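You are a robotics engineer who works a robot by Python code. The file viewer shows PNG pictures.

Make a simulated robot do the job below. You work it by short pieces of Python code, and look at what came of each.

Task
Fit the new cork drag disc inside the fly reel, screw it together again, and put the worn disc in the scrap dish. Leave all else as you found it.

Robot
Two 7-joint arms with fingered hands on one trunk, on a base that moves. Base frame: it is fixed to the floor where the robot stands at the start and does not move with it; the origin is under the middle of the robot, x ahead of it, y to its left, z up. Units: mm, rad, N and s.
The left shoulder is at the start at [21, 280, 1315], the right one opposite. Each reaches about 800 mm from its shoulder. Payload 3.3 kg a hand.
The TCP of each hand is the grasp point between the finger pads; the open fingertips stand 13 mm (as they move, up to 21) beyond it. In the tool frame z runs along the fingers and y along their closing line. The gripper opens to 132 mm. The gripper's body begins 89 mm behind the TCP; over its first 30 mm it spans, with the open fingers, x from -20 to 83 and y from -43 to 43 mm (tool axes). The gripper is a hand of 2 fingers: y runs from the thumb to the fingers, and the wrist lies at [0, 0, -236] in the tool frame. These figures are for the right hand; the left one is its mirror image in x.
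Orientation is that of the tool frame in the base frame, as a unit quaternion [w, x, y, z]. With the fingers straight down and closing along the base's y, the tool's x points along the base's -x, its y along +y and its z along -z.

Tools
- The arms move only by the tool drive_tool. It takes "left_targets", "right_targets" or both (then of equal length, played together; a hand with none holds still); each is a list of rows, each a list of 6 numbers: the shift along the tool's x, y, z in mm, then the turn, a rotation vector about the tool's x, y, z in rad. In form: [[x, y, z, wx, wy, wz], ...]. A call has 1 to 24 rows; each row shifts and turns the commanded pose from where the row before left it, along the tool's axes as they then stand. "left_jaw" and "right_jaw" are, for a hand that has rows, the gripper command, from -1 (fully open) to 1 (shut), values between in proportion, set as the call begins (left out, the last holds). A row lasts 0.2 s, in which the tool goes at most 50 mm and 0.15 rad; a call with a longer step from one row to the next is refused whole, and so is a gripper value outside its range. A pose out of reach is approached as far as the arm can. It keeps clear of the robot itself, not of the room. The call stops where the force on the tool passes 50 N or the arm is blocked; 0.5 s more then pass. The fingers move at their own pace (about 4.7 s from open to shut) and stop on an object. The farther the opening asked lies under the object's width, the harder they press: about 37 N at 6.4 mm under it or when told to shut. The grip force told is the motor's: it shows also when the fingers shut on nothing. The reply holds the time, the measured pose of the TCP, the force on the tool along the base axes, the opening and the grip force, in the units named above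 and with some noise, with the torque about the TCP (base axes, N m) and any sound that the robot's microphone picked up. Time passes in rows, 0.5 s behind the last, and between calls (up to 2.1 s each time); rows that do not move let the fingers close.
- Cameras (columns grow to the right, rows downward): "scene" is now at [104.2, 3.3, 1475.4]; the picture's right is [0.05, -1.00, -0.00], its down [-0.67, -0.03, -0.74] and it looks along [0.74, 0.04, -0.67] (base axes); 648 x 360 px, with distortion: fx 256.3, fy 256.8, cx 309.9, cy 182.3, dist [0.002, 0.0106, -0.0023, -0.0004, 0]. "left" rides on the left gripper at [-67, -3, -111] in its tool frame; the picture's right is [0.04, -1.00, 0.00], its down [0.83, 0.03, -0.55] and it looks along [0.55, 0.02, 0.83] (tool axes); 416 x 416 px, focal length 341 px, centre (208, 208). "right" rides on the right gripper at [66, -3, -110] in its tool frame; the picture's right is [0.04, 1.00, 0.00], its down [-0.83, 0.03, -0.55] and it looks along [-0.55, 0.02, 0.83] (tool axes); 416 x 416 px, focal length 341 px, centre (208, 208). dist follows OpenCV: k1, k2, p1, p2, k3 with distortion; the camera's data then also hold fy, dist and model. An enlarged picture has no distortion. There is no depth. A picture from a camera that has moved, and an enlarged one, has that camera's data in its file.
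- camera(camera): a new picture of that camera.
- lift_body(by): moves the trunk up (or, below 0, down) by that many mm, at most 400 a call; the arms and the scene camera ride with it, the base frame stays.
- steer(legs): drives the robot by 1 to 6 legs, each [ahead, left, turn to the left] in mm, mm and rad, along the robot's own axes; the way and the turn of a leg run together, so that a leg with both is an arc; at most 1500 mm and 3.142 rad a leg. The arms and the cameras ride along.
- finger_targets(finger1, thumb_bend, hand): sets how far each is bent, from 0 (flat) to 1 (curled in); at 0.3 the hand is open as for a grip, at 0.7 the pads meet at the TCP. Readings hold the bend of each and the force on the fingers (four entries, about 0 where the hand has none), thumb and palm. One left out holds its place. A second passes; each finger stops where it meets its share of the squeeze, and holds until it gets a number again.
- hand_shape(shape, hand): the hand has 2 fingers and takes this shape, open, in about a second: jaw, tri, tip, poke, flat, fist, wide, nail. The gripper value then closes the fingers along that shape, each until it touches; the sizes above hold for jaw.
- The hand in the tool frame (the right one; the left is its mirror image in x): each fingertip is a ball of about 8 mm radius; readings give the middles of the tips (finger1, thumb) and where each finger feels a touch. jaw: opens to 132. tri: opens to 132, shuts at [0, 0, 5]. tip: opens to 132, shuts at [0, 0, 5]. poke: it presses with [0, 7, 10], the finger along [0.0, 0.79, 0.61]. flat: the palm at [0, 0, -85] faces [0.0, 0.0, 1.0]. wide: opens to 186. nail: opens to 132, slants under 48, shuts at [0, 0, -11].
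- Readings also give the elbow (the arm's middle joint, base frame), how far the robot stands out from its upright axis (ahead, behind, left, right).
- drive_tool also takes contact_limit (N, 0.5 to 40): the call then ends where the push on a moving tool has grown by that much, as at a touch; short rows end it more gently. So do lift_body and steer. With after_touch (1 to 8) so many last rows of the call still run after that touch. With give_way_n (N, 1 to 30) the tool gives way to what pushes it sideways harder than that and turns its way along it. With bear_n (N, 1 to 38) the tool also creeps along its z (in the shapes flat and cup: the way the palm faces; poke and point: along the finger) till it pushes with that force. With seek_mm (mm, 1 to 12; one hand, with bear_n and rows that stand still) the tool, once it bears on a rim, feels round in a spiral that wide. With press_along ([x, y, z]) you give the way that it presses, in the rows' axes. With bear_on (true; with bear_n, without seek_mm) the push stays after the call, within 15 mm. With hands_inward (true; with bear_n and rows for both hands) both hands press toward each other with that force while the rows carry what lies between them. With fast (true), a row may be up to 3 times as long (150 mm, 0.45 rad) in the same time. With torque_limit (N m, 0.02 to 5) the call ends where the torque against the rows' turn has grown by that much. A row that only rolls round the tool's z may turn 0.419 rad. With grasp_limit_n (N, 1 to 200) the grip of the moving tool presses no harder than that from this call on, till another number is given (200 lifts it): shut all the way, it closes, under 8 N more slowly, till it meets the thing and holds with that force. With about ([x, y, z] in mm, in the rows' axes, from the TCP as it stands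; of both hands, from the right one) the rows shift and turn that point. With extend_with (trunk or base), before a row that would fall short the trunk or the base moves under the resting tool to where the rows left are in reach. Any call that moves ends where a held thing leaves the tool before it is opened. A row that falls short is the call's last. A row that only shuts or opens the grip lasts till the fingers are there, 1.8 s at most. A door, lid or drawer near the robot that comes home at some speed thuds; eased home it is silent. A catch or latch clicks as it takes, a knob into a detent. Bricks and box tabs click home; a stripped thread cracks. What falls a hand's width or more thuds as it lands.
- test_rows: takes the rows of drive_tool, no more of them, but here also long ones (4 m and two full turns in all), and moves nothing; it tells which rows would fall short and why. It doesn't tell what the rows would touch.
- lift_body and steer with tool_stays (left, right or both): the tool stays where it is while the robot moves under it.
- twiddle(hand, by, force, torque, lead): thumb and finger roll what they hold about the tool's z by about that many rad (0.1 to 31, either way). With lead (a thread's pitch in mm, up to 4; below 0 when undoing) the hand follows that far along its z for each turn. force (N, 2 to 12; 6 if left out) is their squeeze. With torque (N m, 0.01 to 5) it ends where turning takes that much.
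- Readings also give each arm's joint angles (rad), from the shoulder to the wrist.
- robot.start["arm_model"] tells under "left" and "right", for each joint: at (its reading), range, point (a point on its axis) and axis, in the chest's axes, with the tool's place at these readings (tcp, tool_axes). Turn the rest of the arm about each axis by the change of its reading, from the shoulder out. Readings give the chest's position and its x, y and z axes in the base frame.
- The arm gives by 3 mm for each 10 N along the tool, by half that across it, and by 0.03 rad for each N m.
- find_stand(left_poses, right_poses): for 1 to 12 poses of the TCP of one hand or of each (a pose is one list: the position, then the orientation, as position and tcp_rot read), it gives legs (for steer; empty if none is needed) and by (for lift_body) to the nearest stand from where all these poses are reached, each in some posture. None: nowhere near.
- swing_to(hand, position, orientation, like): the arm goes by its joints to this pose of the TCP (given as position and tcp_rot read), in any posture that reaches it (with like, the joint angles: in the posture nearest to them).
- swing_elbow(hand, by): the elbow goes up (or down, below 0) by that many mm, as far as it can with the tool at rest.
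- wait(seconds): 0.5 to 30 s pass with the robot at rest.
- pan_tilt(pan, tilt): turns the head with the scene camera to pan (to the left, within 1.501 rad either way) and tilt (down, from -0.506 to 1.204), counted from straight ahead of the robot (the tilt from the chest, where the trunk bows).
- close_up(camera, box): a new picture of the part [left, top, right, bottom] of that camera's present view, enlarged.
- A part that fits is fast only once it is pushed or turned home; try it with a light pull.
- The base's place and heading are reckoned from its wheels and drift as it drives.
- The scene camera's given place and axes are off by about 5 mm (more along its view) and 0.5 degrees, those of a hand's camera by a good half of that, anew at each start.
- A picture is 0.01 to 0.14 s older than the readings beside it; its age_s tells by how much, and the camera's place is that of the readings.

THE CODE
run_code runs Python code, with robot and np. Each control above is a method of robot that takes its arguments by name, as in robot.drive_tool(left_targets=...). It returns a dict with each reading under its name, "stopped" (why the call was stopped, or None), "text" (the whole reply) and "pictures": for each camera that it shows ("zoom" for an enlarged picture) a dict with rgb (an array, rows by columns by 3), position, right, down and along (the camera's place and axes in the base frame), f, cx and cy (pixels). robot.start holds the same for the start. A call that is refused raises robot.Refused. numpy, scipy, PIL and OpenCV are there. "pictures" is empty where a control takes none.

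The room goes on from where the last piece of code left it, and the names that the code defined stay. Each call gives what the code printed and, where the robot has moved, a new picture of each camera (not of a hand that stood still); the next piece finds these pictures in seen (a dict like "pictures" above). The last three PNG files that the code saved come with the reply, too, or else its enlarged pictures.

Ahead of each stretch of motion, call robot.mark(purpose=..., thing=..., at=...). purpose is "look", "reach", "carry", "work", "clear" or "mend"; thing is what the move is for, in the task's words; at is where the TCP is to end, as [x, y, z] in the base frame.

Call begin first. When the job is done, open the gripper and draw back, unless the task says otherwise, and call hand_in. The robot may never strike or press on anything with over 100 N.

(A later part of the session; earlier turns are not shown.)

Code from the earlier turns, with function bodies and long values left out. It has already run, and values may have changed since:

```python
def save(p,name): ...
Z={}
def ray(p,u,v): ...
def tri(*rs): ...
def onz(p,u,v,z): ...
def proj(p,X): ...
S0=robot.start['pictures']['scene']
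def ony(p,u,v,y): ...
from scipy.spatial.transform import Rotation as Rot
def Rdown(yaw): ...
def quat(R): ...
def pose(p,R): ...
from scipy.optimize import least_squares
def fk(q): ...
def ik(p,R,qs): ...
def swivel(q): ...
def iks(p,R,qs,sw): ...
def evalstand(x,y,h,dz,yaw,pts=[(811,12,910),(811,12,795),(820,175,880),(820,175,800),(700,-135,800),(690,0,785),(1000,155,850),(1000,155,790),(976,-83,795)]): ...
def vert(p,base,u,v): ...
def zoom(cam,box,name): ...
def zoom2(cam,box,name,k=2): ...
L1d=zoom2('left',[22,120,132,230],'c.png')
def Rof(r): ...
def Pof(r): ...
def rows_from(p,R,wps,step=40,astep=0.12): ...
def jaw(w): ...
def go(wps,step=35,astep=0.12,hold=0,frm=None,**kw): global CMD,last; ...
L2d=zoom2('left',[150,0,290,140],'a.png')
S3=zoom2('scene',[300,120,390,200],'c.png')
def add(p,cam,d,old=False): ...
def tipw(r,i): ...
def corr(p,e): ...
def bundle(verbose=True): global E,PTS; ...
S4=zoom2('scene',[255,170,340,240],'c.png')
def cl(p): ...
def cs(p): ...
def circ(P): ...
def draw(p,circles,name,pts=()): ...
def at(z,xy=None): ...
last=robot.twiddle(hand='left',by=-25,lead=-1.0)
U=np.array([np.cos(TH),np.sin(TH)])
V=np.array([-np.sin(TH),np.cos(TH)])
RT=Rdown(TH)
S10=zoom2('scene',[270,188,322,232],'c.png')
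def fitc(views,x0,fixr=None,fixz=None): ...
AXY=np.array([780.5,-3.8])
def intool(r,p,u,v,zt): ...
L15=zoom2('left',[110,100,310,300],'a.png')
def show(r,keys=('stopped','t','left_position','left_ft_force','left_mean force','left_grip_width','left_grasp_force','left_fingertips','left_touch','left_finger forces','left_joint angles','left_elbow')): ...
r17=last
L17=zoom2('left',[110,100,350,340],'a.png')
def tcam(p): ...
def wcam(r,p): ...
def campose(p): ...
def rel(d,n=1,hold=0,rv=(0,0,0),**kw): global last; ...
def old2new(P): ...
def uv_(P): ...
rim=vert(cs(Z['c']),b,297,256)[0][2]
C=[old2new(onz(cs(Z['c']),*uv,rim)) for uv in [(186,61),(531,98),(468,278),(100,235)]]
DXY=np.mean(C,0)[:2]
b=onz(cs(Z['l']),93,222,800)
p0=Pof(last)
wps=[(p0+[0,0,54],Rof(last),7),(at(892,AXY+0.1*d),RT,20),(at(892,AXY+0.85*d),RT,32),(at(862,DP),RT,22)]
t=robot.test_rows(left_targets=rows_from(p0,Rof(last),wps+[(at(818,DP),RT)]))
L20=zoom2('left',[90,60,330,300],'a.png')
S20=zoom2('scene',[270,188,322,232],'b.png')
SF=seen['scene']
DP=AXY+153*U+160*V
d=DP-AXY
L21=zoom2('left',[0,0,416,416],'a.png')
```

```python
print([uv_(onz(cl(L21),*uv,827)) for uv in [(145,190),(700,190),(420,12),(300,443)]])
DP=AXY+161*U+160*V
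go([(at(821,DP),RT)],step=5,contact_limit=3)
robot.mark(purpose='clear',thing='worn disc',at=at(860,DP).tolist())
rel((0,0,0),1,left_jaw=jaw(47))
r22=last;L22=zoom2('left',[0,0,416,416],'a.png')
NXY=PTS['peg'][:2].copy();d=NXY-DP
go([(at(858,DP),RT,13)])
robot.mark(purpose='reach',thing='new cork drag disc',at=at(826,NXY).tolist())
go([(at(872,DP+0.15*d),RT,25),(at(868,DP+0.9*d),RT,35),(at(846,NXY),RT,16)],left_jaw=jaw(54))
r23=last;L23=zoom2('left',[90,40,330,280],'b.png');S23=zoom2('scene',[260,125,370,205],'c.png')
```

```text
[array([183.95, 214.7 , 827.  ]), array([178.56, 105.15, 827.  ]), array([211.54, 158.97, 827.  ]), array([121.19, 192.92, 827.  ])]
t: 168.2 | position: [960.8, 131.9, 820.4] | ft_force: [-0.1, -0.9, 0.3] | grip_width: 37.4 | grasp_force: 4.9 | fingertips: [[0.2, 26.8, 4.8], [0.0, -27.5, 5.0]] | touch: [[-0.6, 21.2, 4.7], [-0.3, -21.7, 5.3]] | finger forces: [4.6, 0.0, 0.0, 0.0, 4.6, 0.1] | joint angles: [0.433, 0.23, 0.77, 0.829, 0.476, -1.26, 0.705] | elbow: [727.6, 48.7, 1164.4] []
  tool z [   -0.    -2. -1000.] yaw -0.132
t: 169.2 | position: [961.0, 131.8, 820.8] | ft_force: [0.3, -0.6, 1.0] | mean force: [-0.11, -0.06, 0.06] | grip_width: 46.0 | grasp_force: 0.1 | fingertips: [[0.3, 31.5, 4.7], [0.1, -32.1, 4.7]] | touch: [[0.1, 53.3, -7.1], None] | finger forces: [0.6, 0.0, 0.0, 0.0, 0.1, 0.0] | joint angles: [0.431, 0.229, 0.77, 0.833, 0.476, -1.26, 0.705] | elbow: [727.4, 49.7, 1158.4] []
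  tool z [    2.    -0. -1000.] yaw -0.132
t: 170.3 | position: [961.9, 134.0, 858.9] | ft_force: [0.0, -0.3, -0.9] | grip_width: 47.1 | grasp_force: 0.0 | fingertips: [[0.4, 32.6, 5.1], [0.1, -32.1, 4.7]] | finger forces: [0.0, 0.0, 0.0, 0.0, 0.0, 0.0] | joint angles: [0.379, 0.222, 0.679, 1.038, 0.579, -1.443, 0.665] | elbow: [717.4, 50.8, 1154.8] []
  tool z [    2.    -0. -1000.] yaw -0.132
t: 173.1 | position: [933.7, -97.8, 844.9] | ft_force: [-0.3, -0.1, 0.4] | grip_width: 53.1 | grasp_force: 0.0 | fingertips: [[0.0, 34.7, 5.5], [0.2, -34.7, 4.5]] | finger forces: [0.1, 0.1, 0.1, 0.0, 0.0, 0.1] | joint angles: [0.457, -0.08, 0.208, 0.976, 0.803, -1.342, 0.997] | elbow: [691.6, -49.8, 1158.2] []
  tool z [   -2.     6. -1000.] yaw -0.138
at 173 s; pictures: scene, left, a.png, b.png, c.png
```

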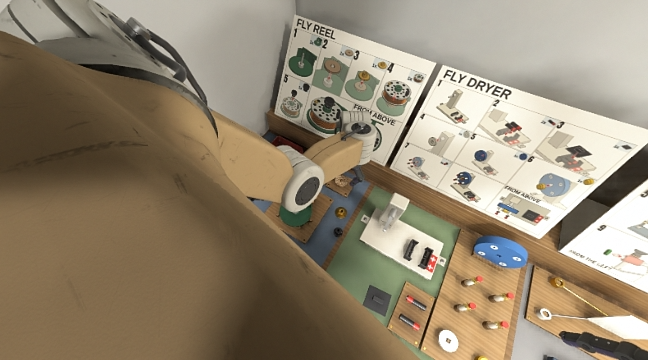

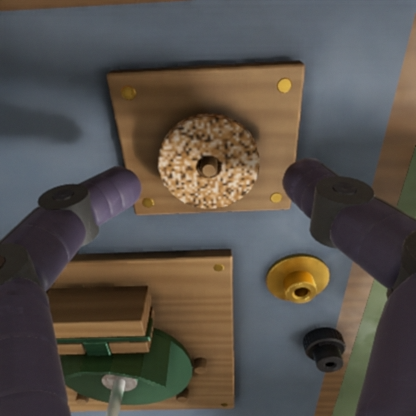

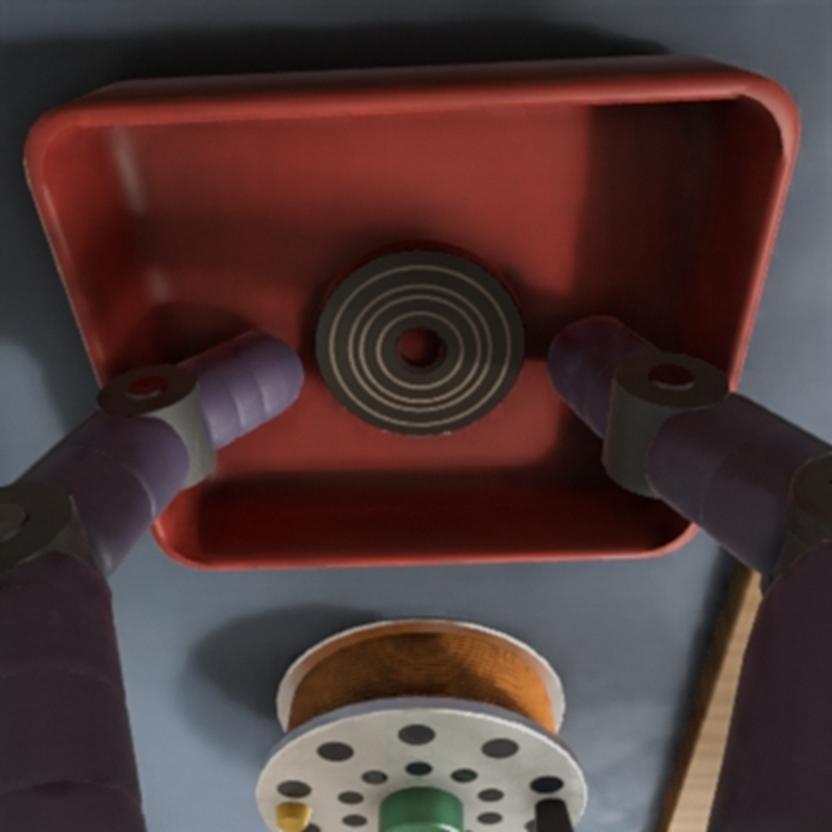

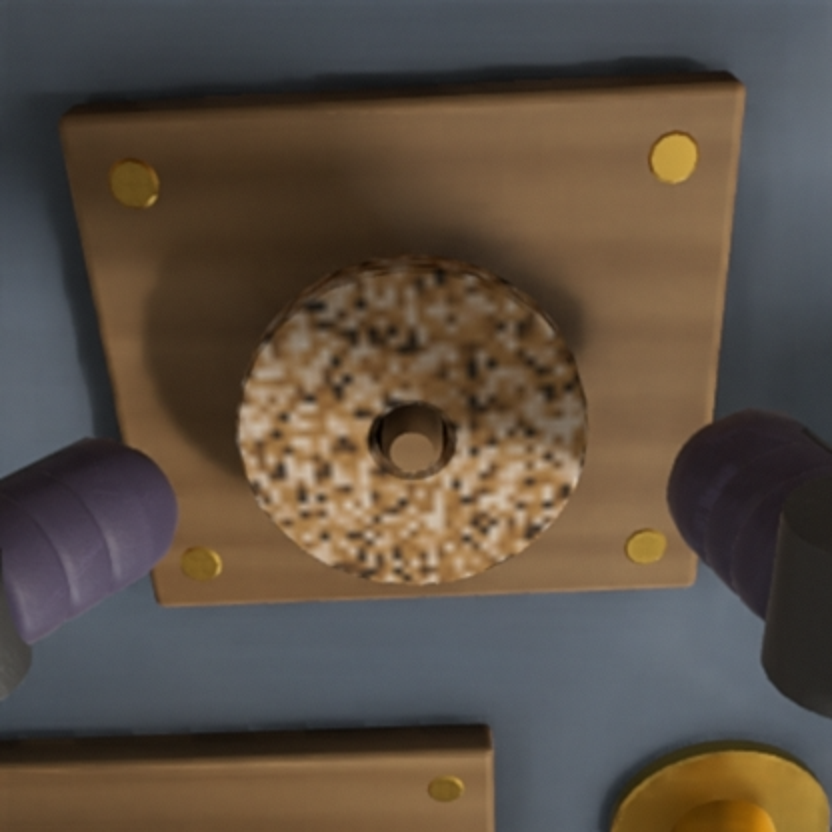

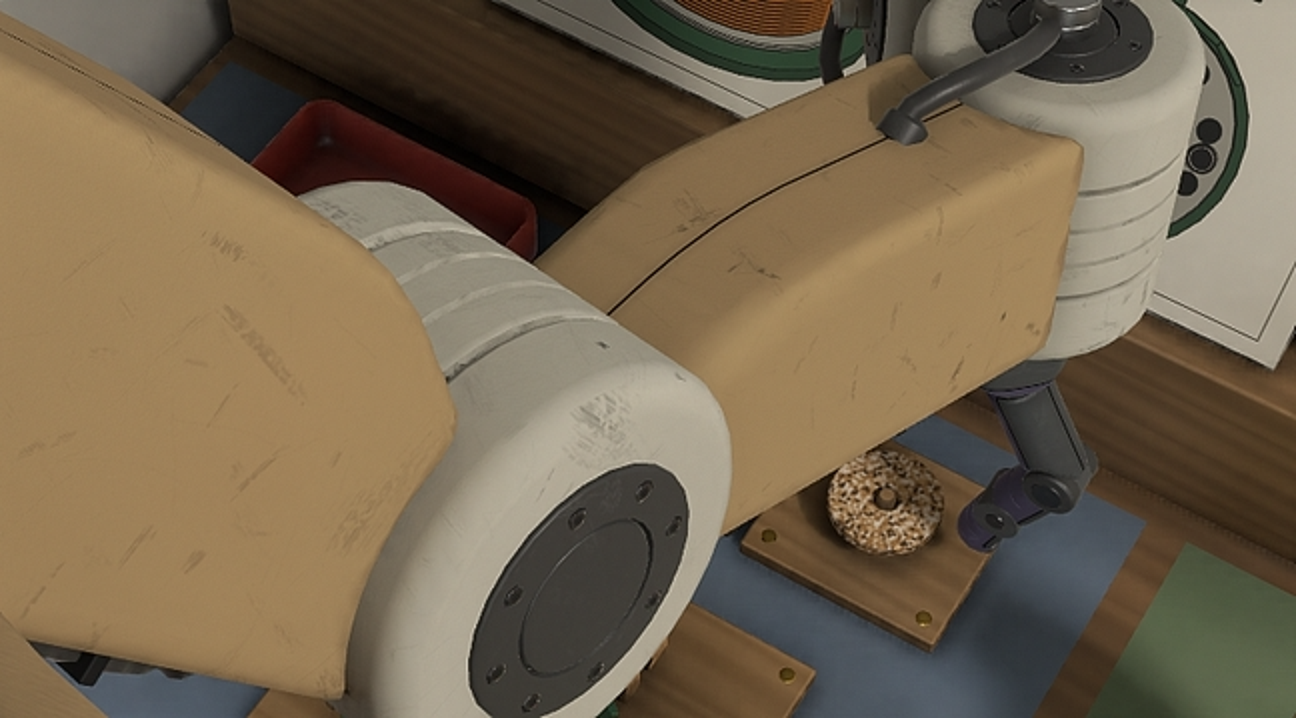

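```python
def locate(r,p,obs):
    P1,R1=campose(p);P0=(P1+Pof(r))/2;R0=Rot.from_matrix(np.array([R1,Rof(r)])).mean().as_matrix();tc=tcam(p)
    def f(x):
        R=Rot.from_rotvec(x[3:]/1000).as_matrix()@R0
        res=[x[:3]/0.7,x[3:]/1.2]
        for k,uv in obs.items():
            X=R.T@(PTS[k]-P0-x[:3]);res.append((proj(tc,X)-uv)*np.linalg.norm(X-tc['position'])/tc['f']/0.3)
        return np.concatenate(res)
    s=least_squares(f,np.zeros(6));P=P0+s.x[:3];R=Rot.from_rotvec(s.x[3:]/1000).as_matrix()@R0
    q=dict(tc);q['position']=P+R@tc['position']
    for k in ('right','down','along'): q[k]=R@tc[k]
    print('located',P,s.x,'rms',round(float(np.sqrt(np.mean(s.fun**2))),2));return P,R,q
P,R,q=locate(r23,L23,dict(dfl=(135,184),dfr=(674,158),dnl=(201,564),dnr=(645,547),fr=(445,790)))
x,e=fitc([(q,[(367,440),(457,438),(412,400),(412,480)]),(cl(L2d),[(355,157),(454,155),(404,100),(403,211)]),(cl(L1d),[(346,500),(426,506),(383,470),(388,539)])],[936,-96,823,5.5]);print('hole',x,e)
print('hole c',tri(ray(q,412,440),ray(cl(L2d),404,156),ray(cl(L1d),386,504),ray(cs(S4),1103,107),ray(cs(S3),619,543)))
for z in (821,823,825): print(z,circ([onz(q,*uv,z) for uv in [(237,430),(587,425),(412,585),(290,545),(540,540)]]))
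print('old',circ([onz(tcam(L20),*uv,2.5) for uv in [(224,430),(610,425),(420,601),(282,555),(560,548)]]))
print('peg',R.T@(onz(q,412,453,827.2)-P))
```

```text
located [933.8  -97.12 844.73] [ 0.07 -0.1   0.04 -0.02 -0.21  0.11] rms 0.33
hole [936.18 -96.56 825.1    5.34] 0.19
hole c (array([936.07, -96.56, 824.59]), [0.19, 0.24, 0.32, 0.08, 0.24])
821 (array([934.11, -96.  ]), 21.45, 0.23)
823 (array([935.11, -96.19]), 21.12, 0.23)
825 (array([936.12, -96.38]), 20.79, 0.22)
old (array([-1.83,  0.42]), 20.58, 0.07)
peg [-1.94  0.95 17.53]
at 173 s; pictures: none, as the robot has not moved
```

```python
rel(R.T@(np.array([936.1,-96.5,827.0])-P),4)
L24=zoom2('left',[90,60,330,300],'a.png')
rel((0,0,0),4,left_jaw=1.0,grasp_limit_n=5.5)
r24=last;L24b=zoom2('left',[90,60,330,300],'b.png')
if last['left_grasp_force']>3:
    robot.mark(purpose='carry',thing='new cork drag disc',at=at(829).tolist())
    rel((0,0,-20),4)
    r25=last;L25=zoom2('left',[90,60,330,300],'c.png')
```

```text
t: 174.2 | position: [937.2, -96.6, 826.4] | ft_force: [-1.0, 0.6, 0.8] | grip_width: 53.1 | grasp_force: 0.0 | fingertips: [[0.0, 34.7, 5.5], [0.2, -34.7, 4.5]] | finger forces: [0.0, 0.0, 0.1, 0.0, 0.1, 0.0] | joint angles: [0.49, -0.087, 0.284, 0.869, 0.716, -1.248, 1.037] | elbow: [699.3, -51.3, 1164.4] []
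  tool z [   -2.     6. -1000.] yaw -0.138
t: 176.0 | position: [936.8, -97.0, 826.1] | ft_force: [0.0, -0.4, -0.3] | mean force: [0.16, 0.19, 0.0] | grip_width: 36.3 | grasp_force: 5.7 | fingertips: [[-0.1, 27.5, 4.6], [1.0, -26.9, 4.8]] | touch: [[1.0, 21.4, 5.0], [0.6, -19.3, 4.8]] | finger forces: [5.1, 0.1, 0.0, 0.0, 5.1, 0.0] | joint angles: [0.489, -0.089, 0.286, 0.871, 0.716, -1.246, 1.037] | elbow: [700.4, -52.7, 1165.8] []
  tool z [   -2.     6. -1000.] yaw -0.138
t: 177.3 | position: [936.3, -97.7, 845.4] | ft_force: [0.0, -0.7, -0.1] | grip_width: 36.3 | grasp_force: 5.1 | fingertips: [[-0.1, 27.5, 4.6], [0.5, -25.4, 4.7]] | touch: [[1.4, 20.8, 4.4], [1.1, -20.3, 5.0]] | finger forces: [5.1, 0.0, 0.0, 0.0, 5.0, 0.0] | joint angles: [0.464, -0.077, 0.206, 0.972, 0.812, -1.346, 0.991] | elbow: [693.1, -52.7, 1158.1] []
  tool z [   -2.     6. -1000.] yaw -0.138
at 177 s; pictures: scene, left, a.png, b.png, c.png
```

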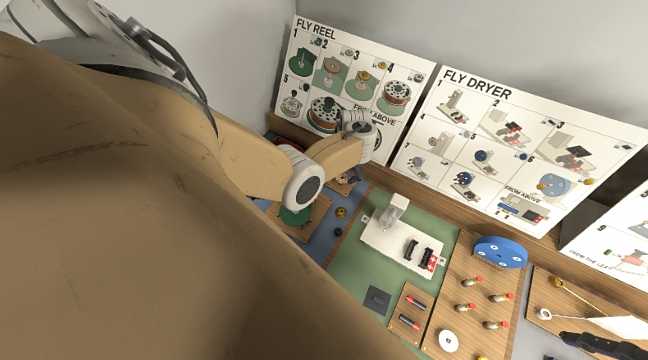

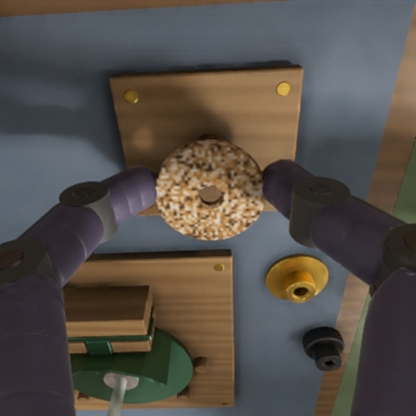

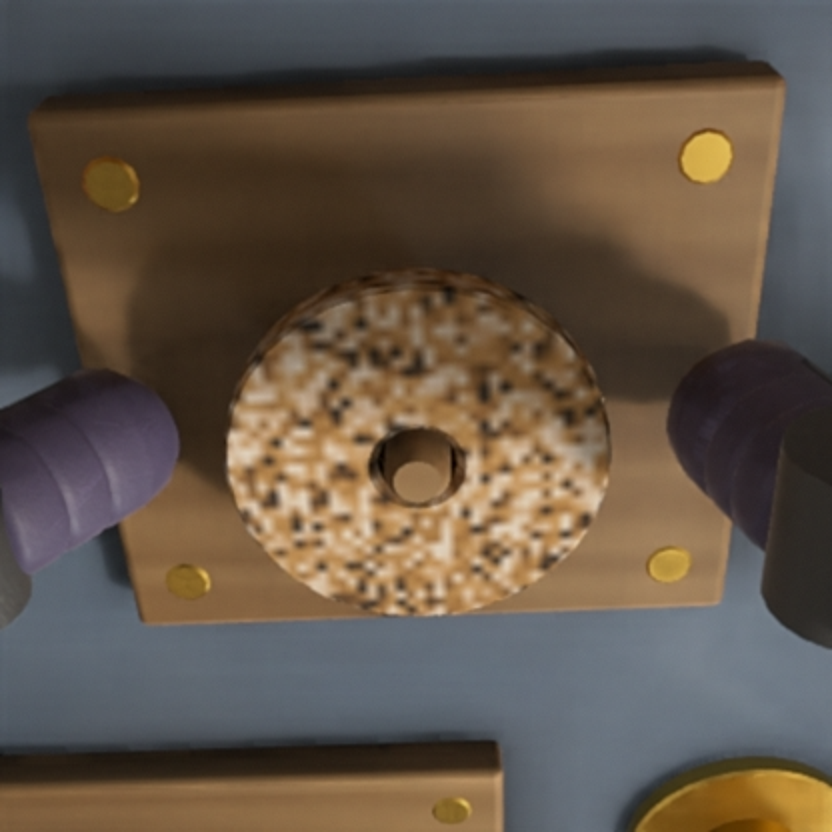

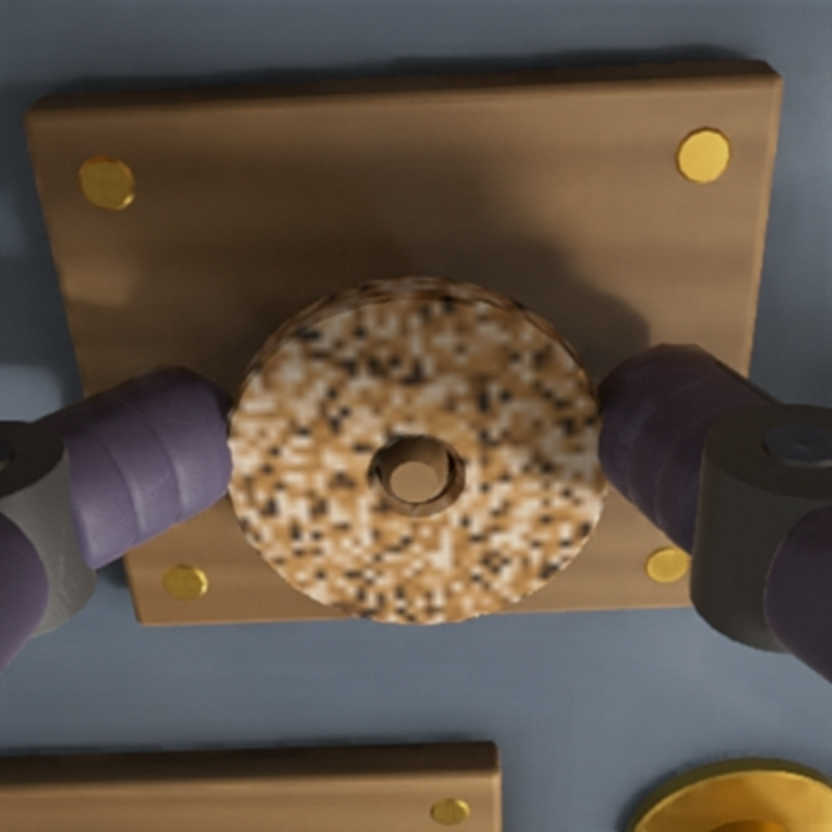

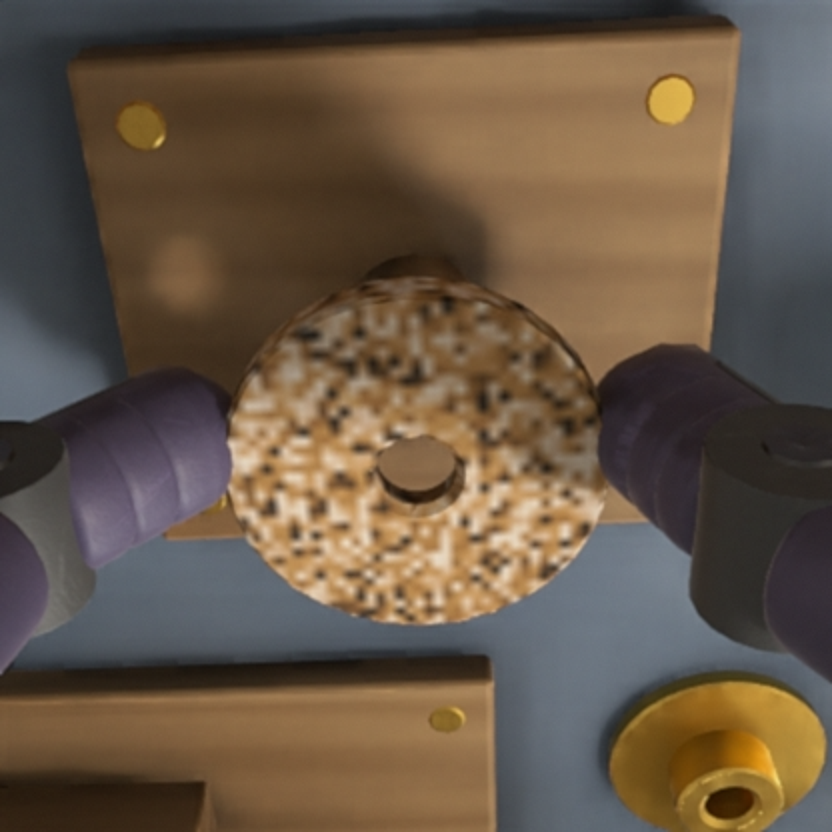

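```python
hole=onz(tcam(L25),417,476,2.3);print('hole in tool',hole,'old',onz(tcam(L20),418,447,3.0))
print('boss',fitc([(cs(S20),[(578,358),(707,355),(642,411),(598,396),(686,395)])],[780,-4,821,12],fixz=821))
print('floor',fitc([(cs(S20),[(377,395),(909,385),(642,625),(505,175)])],[780,-4,811,50],fixz=811.4),fitc([(cs(S10),[(375,400),(906,385),(640,627),(500,179)])],[780,-4,811,50],fixz=811.4))
AXY=np.array([781.0,-4.4])
T=at(876)-RT@np.array([hole[0],hole[1],0]);d=T[:2]-NXY
go([(at(876,NXY+0.12*d),RT,14),(at(890,NXY+0.45*d),RT,22),(at(890,NXY+0.92*d),RT,22),(T,RT,8)])
r26=last;L26=zoom2('left',[90,60,330,300],'a.png');S26=zoom2('scene',[270,188,322,232],'b.png')
```

```text
hole in tool [1.37 0.58 2.3 ] old [-1.85  0.33  3.  ]
boss (array([781.23,  -4.5 , 821.  ,  12.13]), 0.01)
floor (array([781.23,  -4.26, 810.87,  50.53]), 0.11) (array([780.63,  -4.13, 811.  ,  50.43]), 0.13)
t: 180.9 | position: [783.2, -4.9, 878.3] | ft_force: [-0.5, -1.0, -0.6] | grip_width: 36.3 | grasp_force: 5.7 | fingertips: [[-0.1, 27.5, 4.6], [0.5, -25.4, 4.7]] | touch: [[1.0, 21.7, 5.0], [0.8, -19.5, 5.6]] | finger forces: [5.2, 0.0, 0.0, 0.1, 5.0, 0.0] | joint angles: [-0.194, 0.194, -0.182, 1.864, 1.164, -1.738, 1.0] | elbow: [568.9, 97.6, 1120.5] []
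  tool z [   -6.    -2. -1000.] yaw -0.138
at 181 s; pictures: scene, left, a.png, b.png
```

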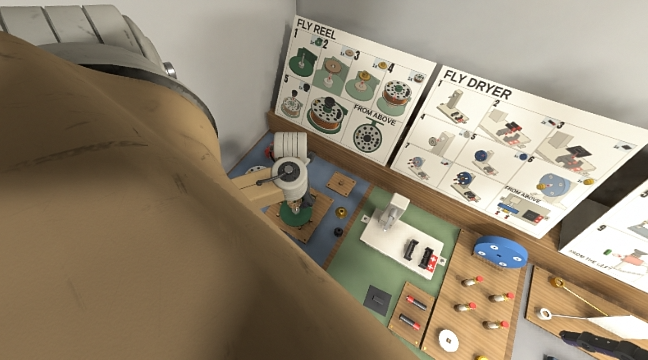

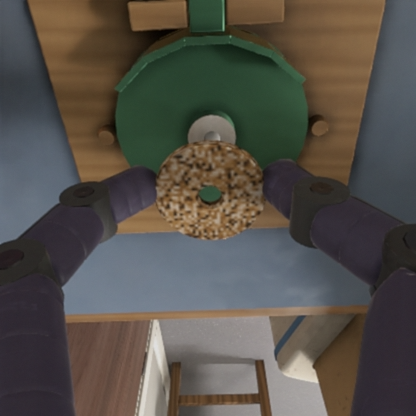

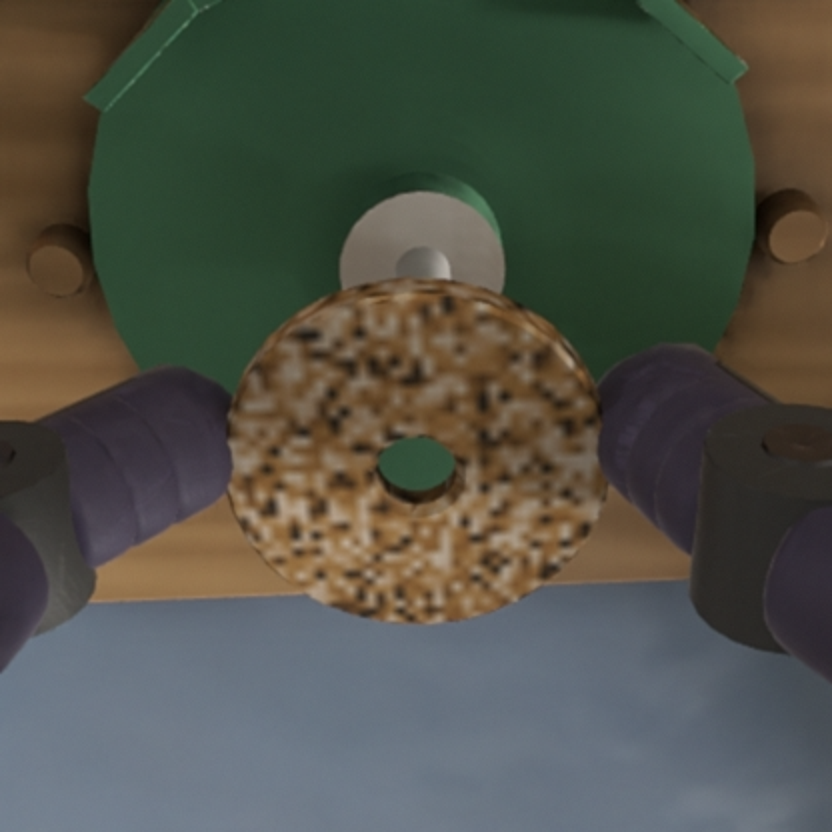

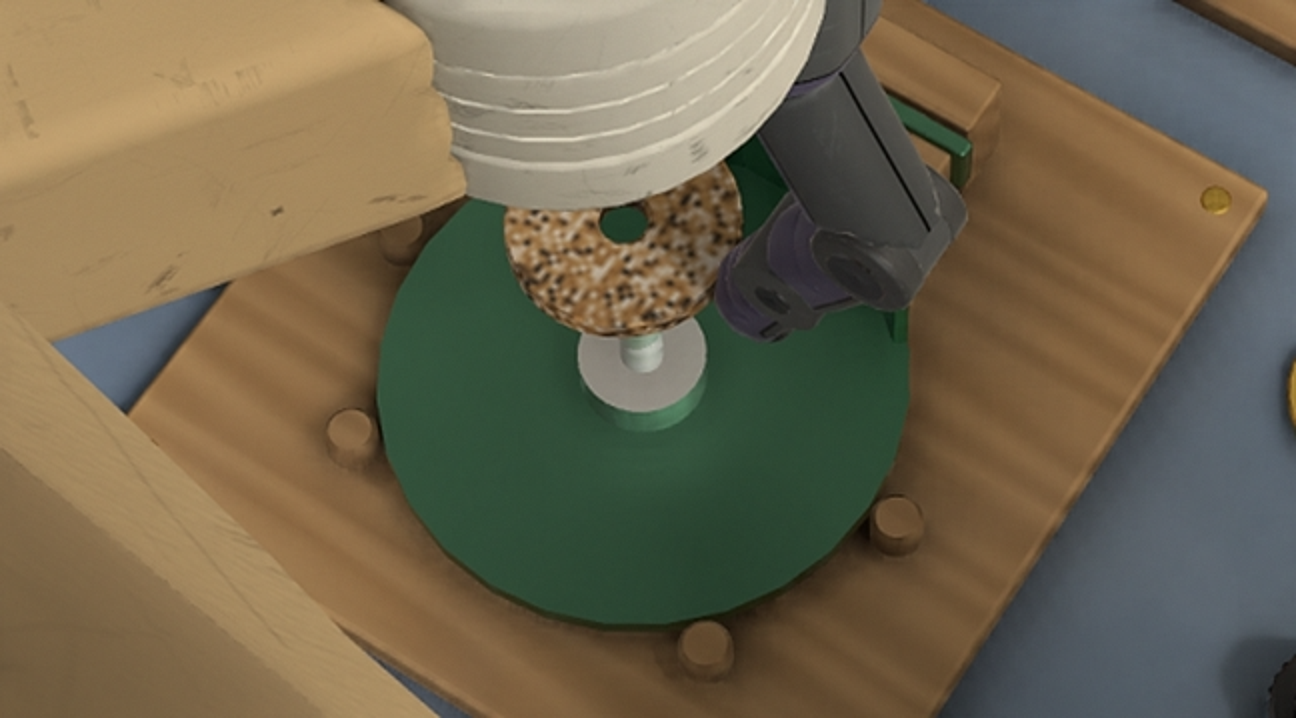

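```python
h=tri(ray(cl(L26),417,476),ray(cs(S26),624,220));b=tri(ray(cl(L26),422.5,269),ray(cs(S26),642.5,356))
print(h,b);off=b[0]-h[0];print(off)
print('old',tri(ray(cl(L20),418,447),ray(cs(S20),633,207)),tri(ray(cl(L20),411.5,245),ray(cs(S20),642.5,356)))
def relw(ds,hold=0,**kw):
    global last
    R=Rof(last);rows=[]
    for d,n in ds: rows+=[[float(a) for a in R.T@np.array(d,float)/n]+[0.,0.,0.]]*n
    last=robot.drive_tool(left_targets=rows+[[0.]*6]*hold,**kw);show(last);return last
if np.linalg.norm(off[:2])<3:
    relw([((off[0],off[1],-4),2),((0,0,-12),6)],contact_limit=2.5)
r27=last;L27=zoom2('left',[130,110,290,270],'a.png');S27=zoom2('scene',[275,193,317,227],'b.png')
```

```text
(array([780.99,  -2.7 , 874.78]), [0.43, 0.43]) (array([781.42,  -3.82, 818.41]), [0.39, 0.39])
[  0.43  -1.11 -56.36]
old (array([781.69,  -4.64, 879.95]), [0.21, 0.21]) (array([780.98,  -4.13, 819.54]), [0.39, 0.39])
t: 183.0 | position: [782.8, -6.4, 861.9] | ft_force: [0.3, 0.3, -0.4] | grip_width: 36.3 | grasp_force: 6.0 | fingertips: [[-0.1, 27.5, 4.6], [0.5, -25.4, 4.7]] | touch: [[0.2, 21.5, 5.3], [1.1, -19.7, 5.2]] | finger forces: [5.1, 0.0, 0.0, 0.0, 5.0, 0.1] | joint angles: [-0.18, 0.098, -0.098, 1.794, 1.157, -1.66, 0.901] | elbow: [558.3, 75.0, 1117.0] []
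  tool z [   -6.    -2. -1000.] yaw -0.138
at 183 s; pictures: scene, left, a.png, b.png
```

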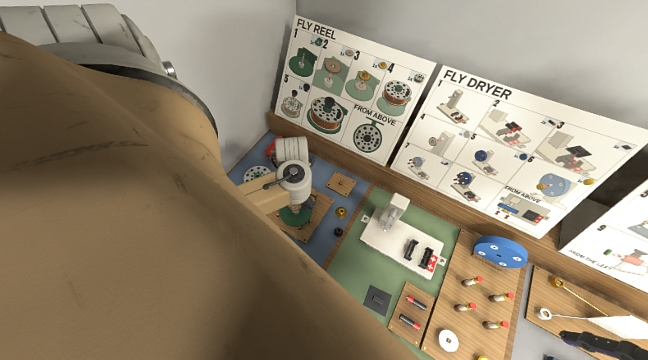

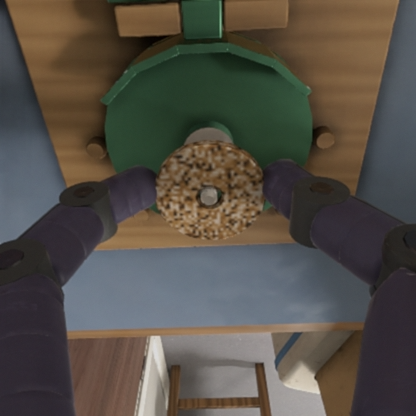

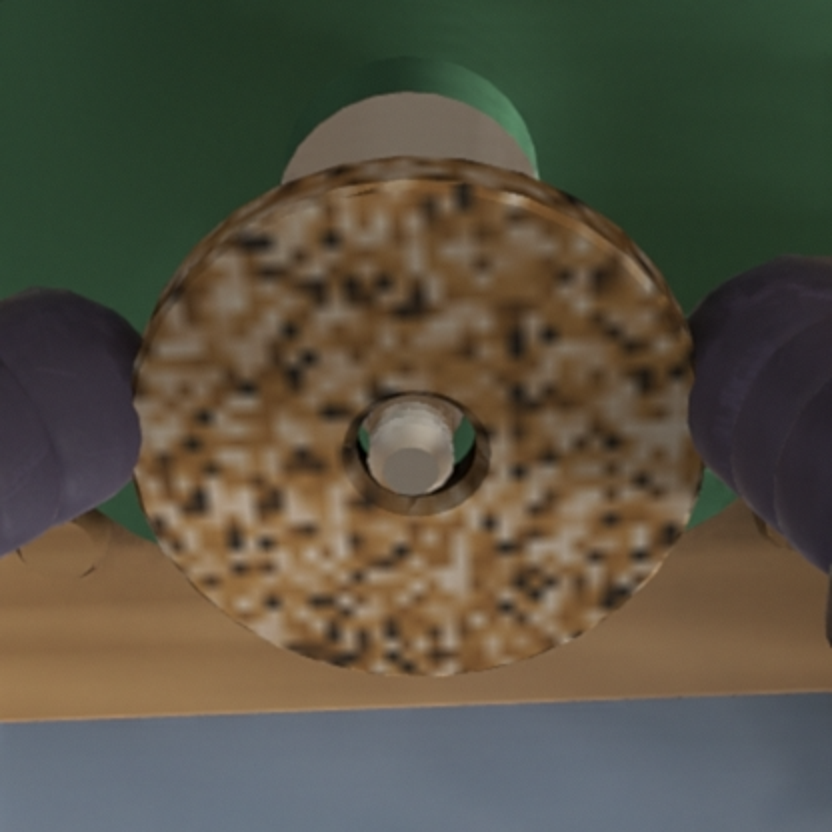

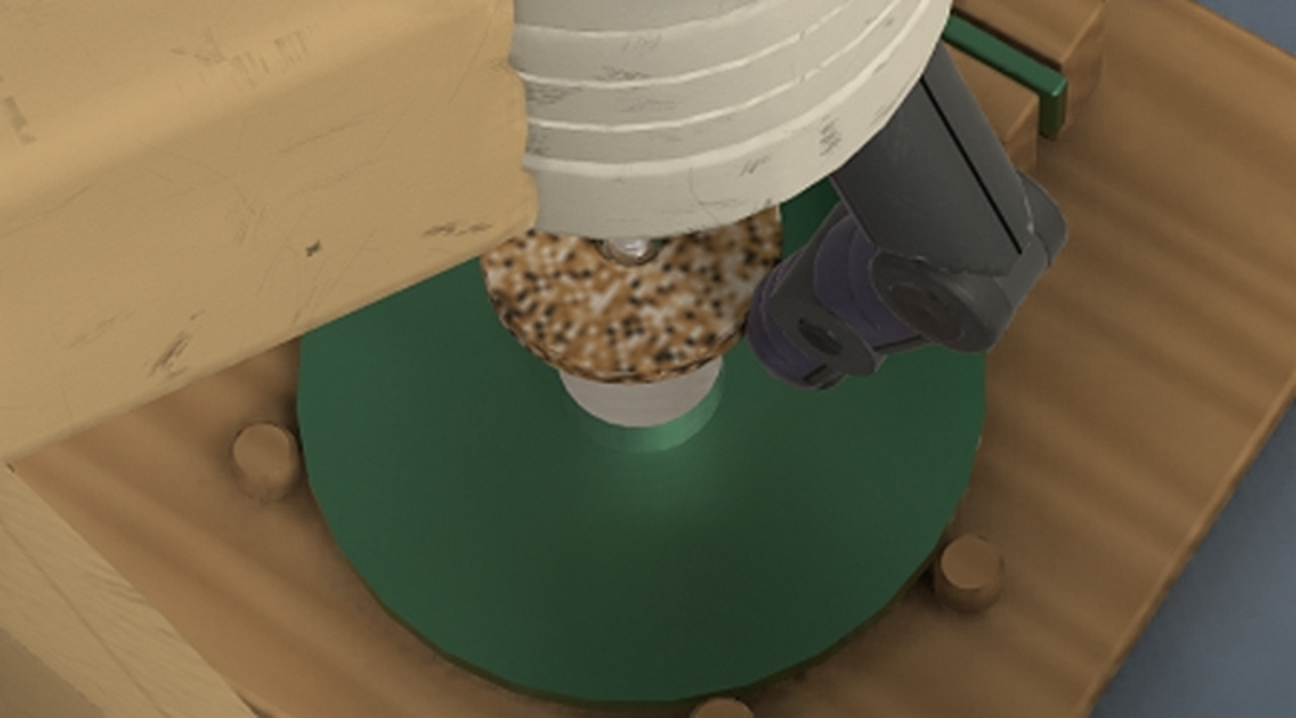

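```python
relw([((0.05,0.4,-2),1),((0,0,-8),4),((0,0,-18),5),((0,0,-7.5),5)],contact_limit=2.5)
r28=last;L28=zoom2('left',[90,60,330,300],'a.png');S28=zoom2('scene',[275,193,317,227],'b.png')
```

```text
stopped: stopped in row 15 (left hand): the force on the tool changed by as much as was asked; the commanded pose now lies on the row's line, as far along as the tool got | t: 186.9 | position: [783.8, -5.9, 828.5] | ft_force: [0.3, -0.4, 1.6] | grip_width: 36.3 | grasp_force: 5.6 | fingertips: [[-0.1, 27.5, 4.6], [0.5, -25.4, 4.7]] | touch: [[0.2, 21.1, 5.0], [1.5, -19.8, 4.2]] | finger forces: [5.3, 0.0, 0.0, 0.1, 5.6, 0.0] | joint angles: [-0.122, -0.133, 0.178, 1.649, 1.021, -1.447, 0.731] | elbow: [547.0, 17.9, 1115.6] []
  tool z [   -6.     0. -1000.] yaw -0.138
at 187 s; pictures: scene, left, a.png, b.png
```

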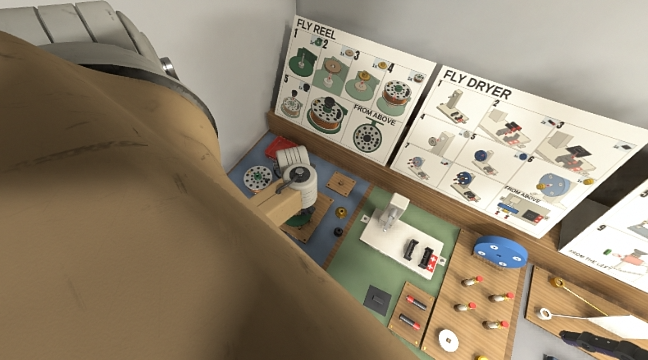

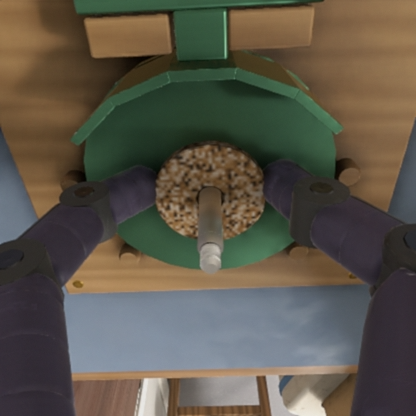

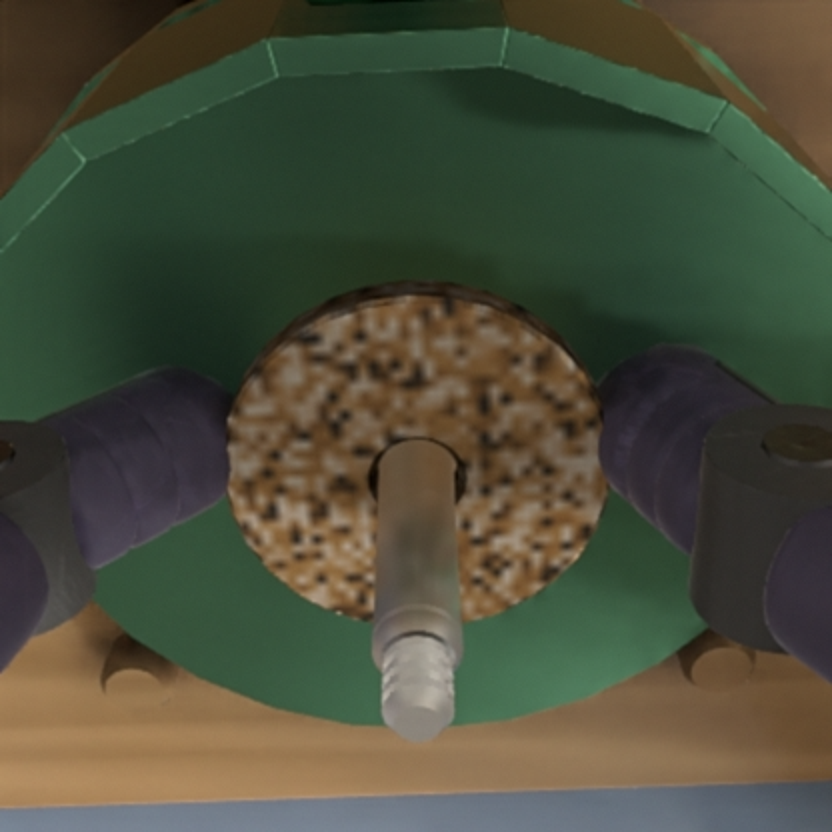

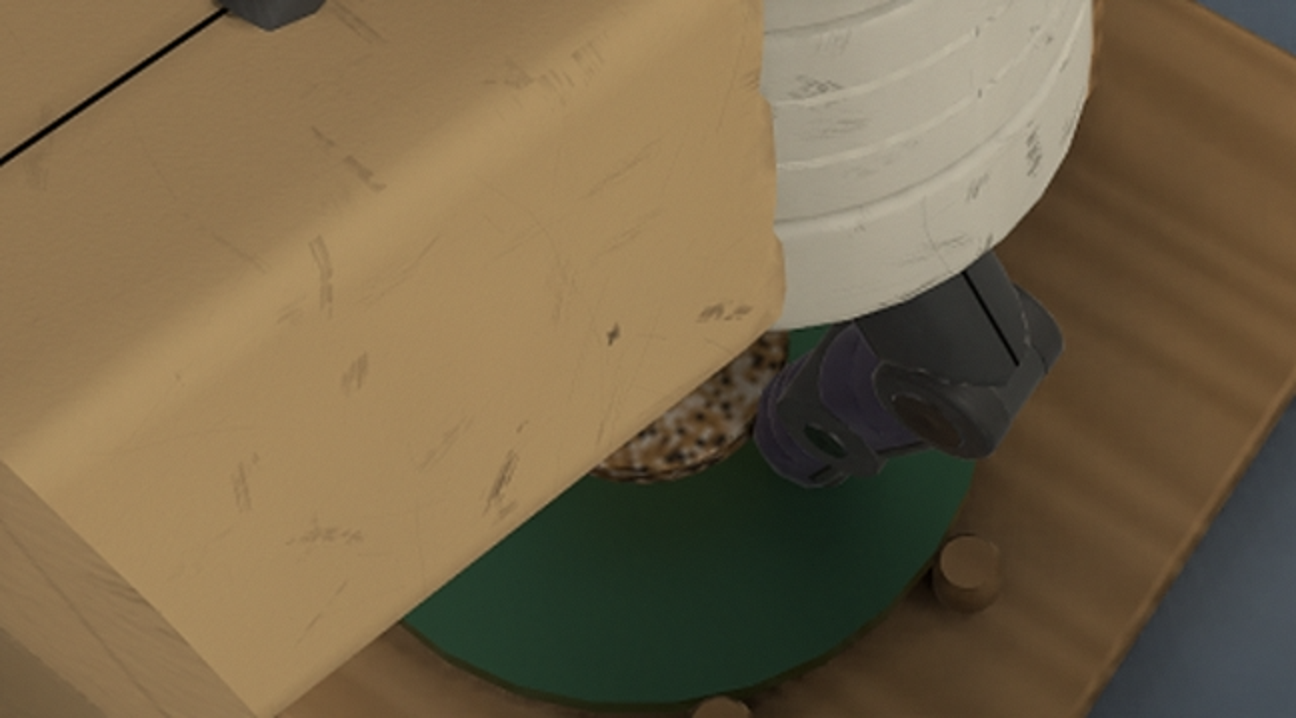

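```python
robot.mark(purpose='clear',thing='new cork drag disc',at=at(886).tolist())
rel((0,0,0),1,left_jaw=jaw(50))
go([(at(886),RT,16)])
L29=zoom2('left',[90,20,330,260],'a.png')
B0=(Pof(r17)+campose(L17)[0])/2;d=B0[:2]-AXY
robot.mark(purpose='reach',thing='brass pressure plate',at=B0.tolist())
go([(at(888,AXY+0.45*d),RT,32),(at(858,AXY+0.95*d),RT,28),(at(828,B0),RT,12)],left_jaw=jaw(27))
r30=last;L30=zoom2('left',[60,90,330,360],'b.png')
```

```text
t: 188.2 | position: [783.8, -5.8, 828.3] | ft_force: [-0.1, -0.1, 0.1] | mean force: [-0.35, -0.03, 0.84] | grip_width: 51.2 | grasp_force: 0.0 | fingertips: [[-0.8, 34.8, 5.1], [0.1, -32.5, 5.1]] | touch: [[-5.1, 35.0, 14.5], None] | finger forces: [0.4, 0.0, 0.1, 0.1, 0.0, 0.0] | joint angles: [-0.122, -0.134, 0.18, 1.648, 1.019, -1.447, 0.731] | elbow: [547.0, 17.9, 1115.6] []
  tool z [   -6.     0. -1000.] yaw -0.138
t: 189.3 | position: [781.5, -4.1, 885.2] | ft_force: [0.1, -0.7, -0.1] | grip_width: 49.8 | grasp_force: 0.0 | fingertips: [[0.2, 32.6, 4.8], [0.1, -32.5, 5.1]] | finger forces: [0.0, 0.0, 0.0, 0.0, 0.0, 0.0] | joint angles: [-0.204, 0.237, -0.232, 1.906, 1.189, -1.758, 1.049] | elbow: [572.6, 111.4, 1119.9] []
  tool z [    4.    -0. -1000.] yaw -0.13
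t: 192.0 | position: [836.3, -130.6, 828.0] | ft_force: [0.3, -0.1, 0.6] | grip_width: 28.5 | grasp_force: 0.1 | fingertips: [[-0.6, 21.8, 4.3], [0.3, -21.7, 3.6]] | finger forces: [0.1, 0.1, 0.0, 0.0, 0.0, 0.0] | joint angles: [0.161, -0.154, -0.058, 1.295, 0.909, -1.389, 1.121] | elbow: [608.6, -34.7, 1130.3] []
  tool z [    2.     2. -1000.] yaw -0.138
at 192 s; pictures: scene, left, a.png, b.png
```

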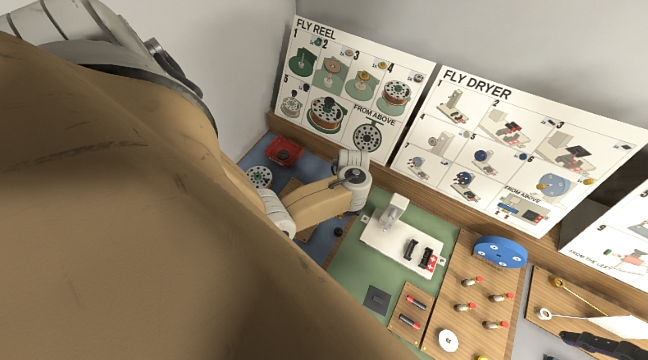

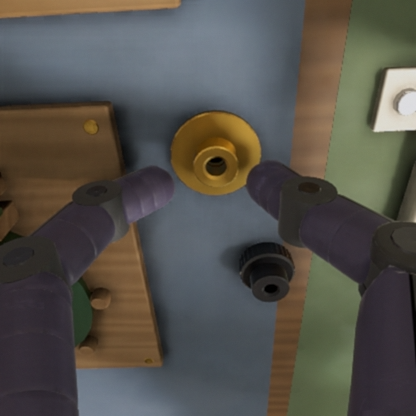

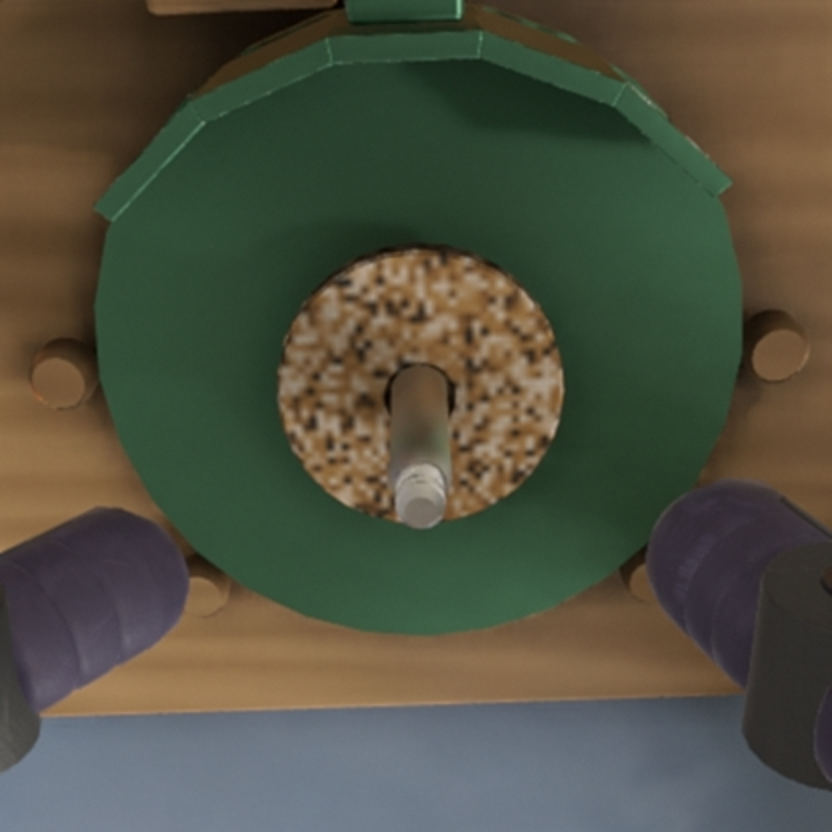

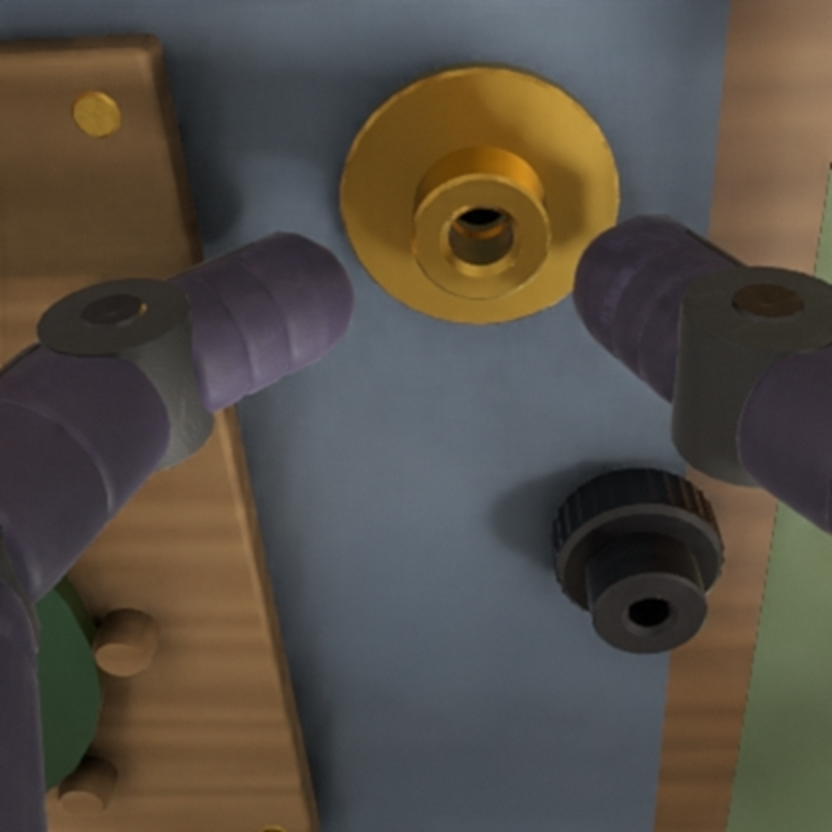

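```python
print('held before',onz(tcam(L15),431,359,3.5),fitc([(tcam(L15),[(333,362),(530,358),(431,271),(431,446)])],[0,0,3,9],fixz=3.5))
c=onz(tcam(L30),482,237,13.7);print(c,fitc([(tcam(L30),[(413,238),(551,236),(482,175),(482,299)])],[0,0,13,9],fixz=13.7))
last=robot.drive_tool(left_targets=[[float(c[0]+1.0)/2,float(c[1]+0.2)/2,2,0,0,0]]*2+[[0,0,1.5,0,0,0]]*6,contact_limit=3);show(last)
L31=zoom2('left',[110,100,310,300],'a.png')
rel((0,0,0),4,left_jaw=1.0,grasp_limit_n=5)
r32=last;L32=zoom2('left',[110,100,310,300],'b.png')
```

```text
held before [-2.64 -0.83  3.5 ] (array([-2.33, -0.85,  2.41,  8.91]), 0.11)
[-5.44 -2.17 13.7 ] (array([-5.12, -2.15, 13.  ,  8.78]), 0.0)
t: 194.0 | position: [841.5, -133.2, 815.0] | ft_force: [-0.7, 0.6, 2.2] | grip_width: 28.5 | grasp_force: 0.1 | fingertips: [[-0.6, 21.8, 4.3], [0.3, -21.7, 3.6]] | touch: [[0.7, 17.9, 10.9], [1.1, -19.0, 10.7]] | finger forces: [0.4, 0.0, 0.1, 0.0, 1.5, 0.0] | joint angles: [0.178, -0.171, 0.007, 1.225, 0.785, -1.33, 1.194] | elbow: [612.7, -39.3, 1132.1] []
  tool z [    2.    -0. -1000.] yaw -0.138
t: 195.7 | position: [840.5, -133.9, 815.8] | ft_force: [-0.5, -0.3, 3.8] | mean force: [-0.05, -0.62, 3.9] | grip_width: 22.4 | grasp_force: 4.9 | fingertips: [[-0.4, 25.4, 5.5], [0.1, -13.7, 3.3]] | touch: [[0.7, 21.9, 12.6], [2.4, -13.3, 13.1]] | finger forces: [5.2, 0.0, 0.0, 0.0, 6.2, 0.0] | joint angles: [0.18, -0.171, 0.003, 1.229, 0.789, -1.332, 1.194] | elbow: [613.4, -39.6, 1129.6] []
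  tool z [    4.    -0. -1000.] yaw -0.138
at 196 s; pictures: scene, left, a.png, b.png
```

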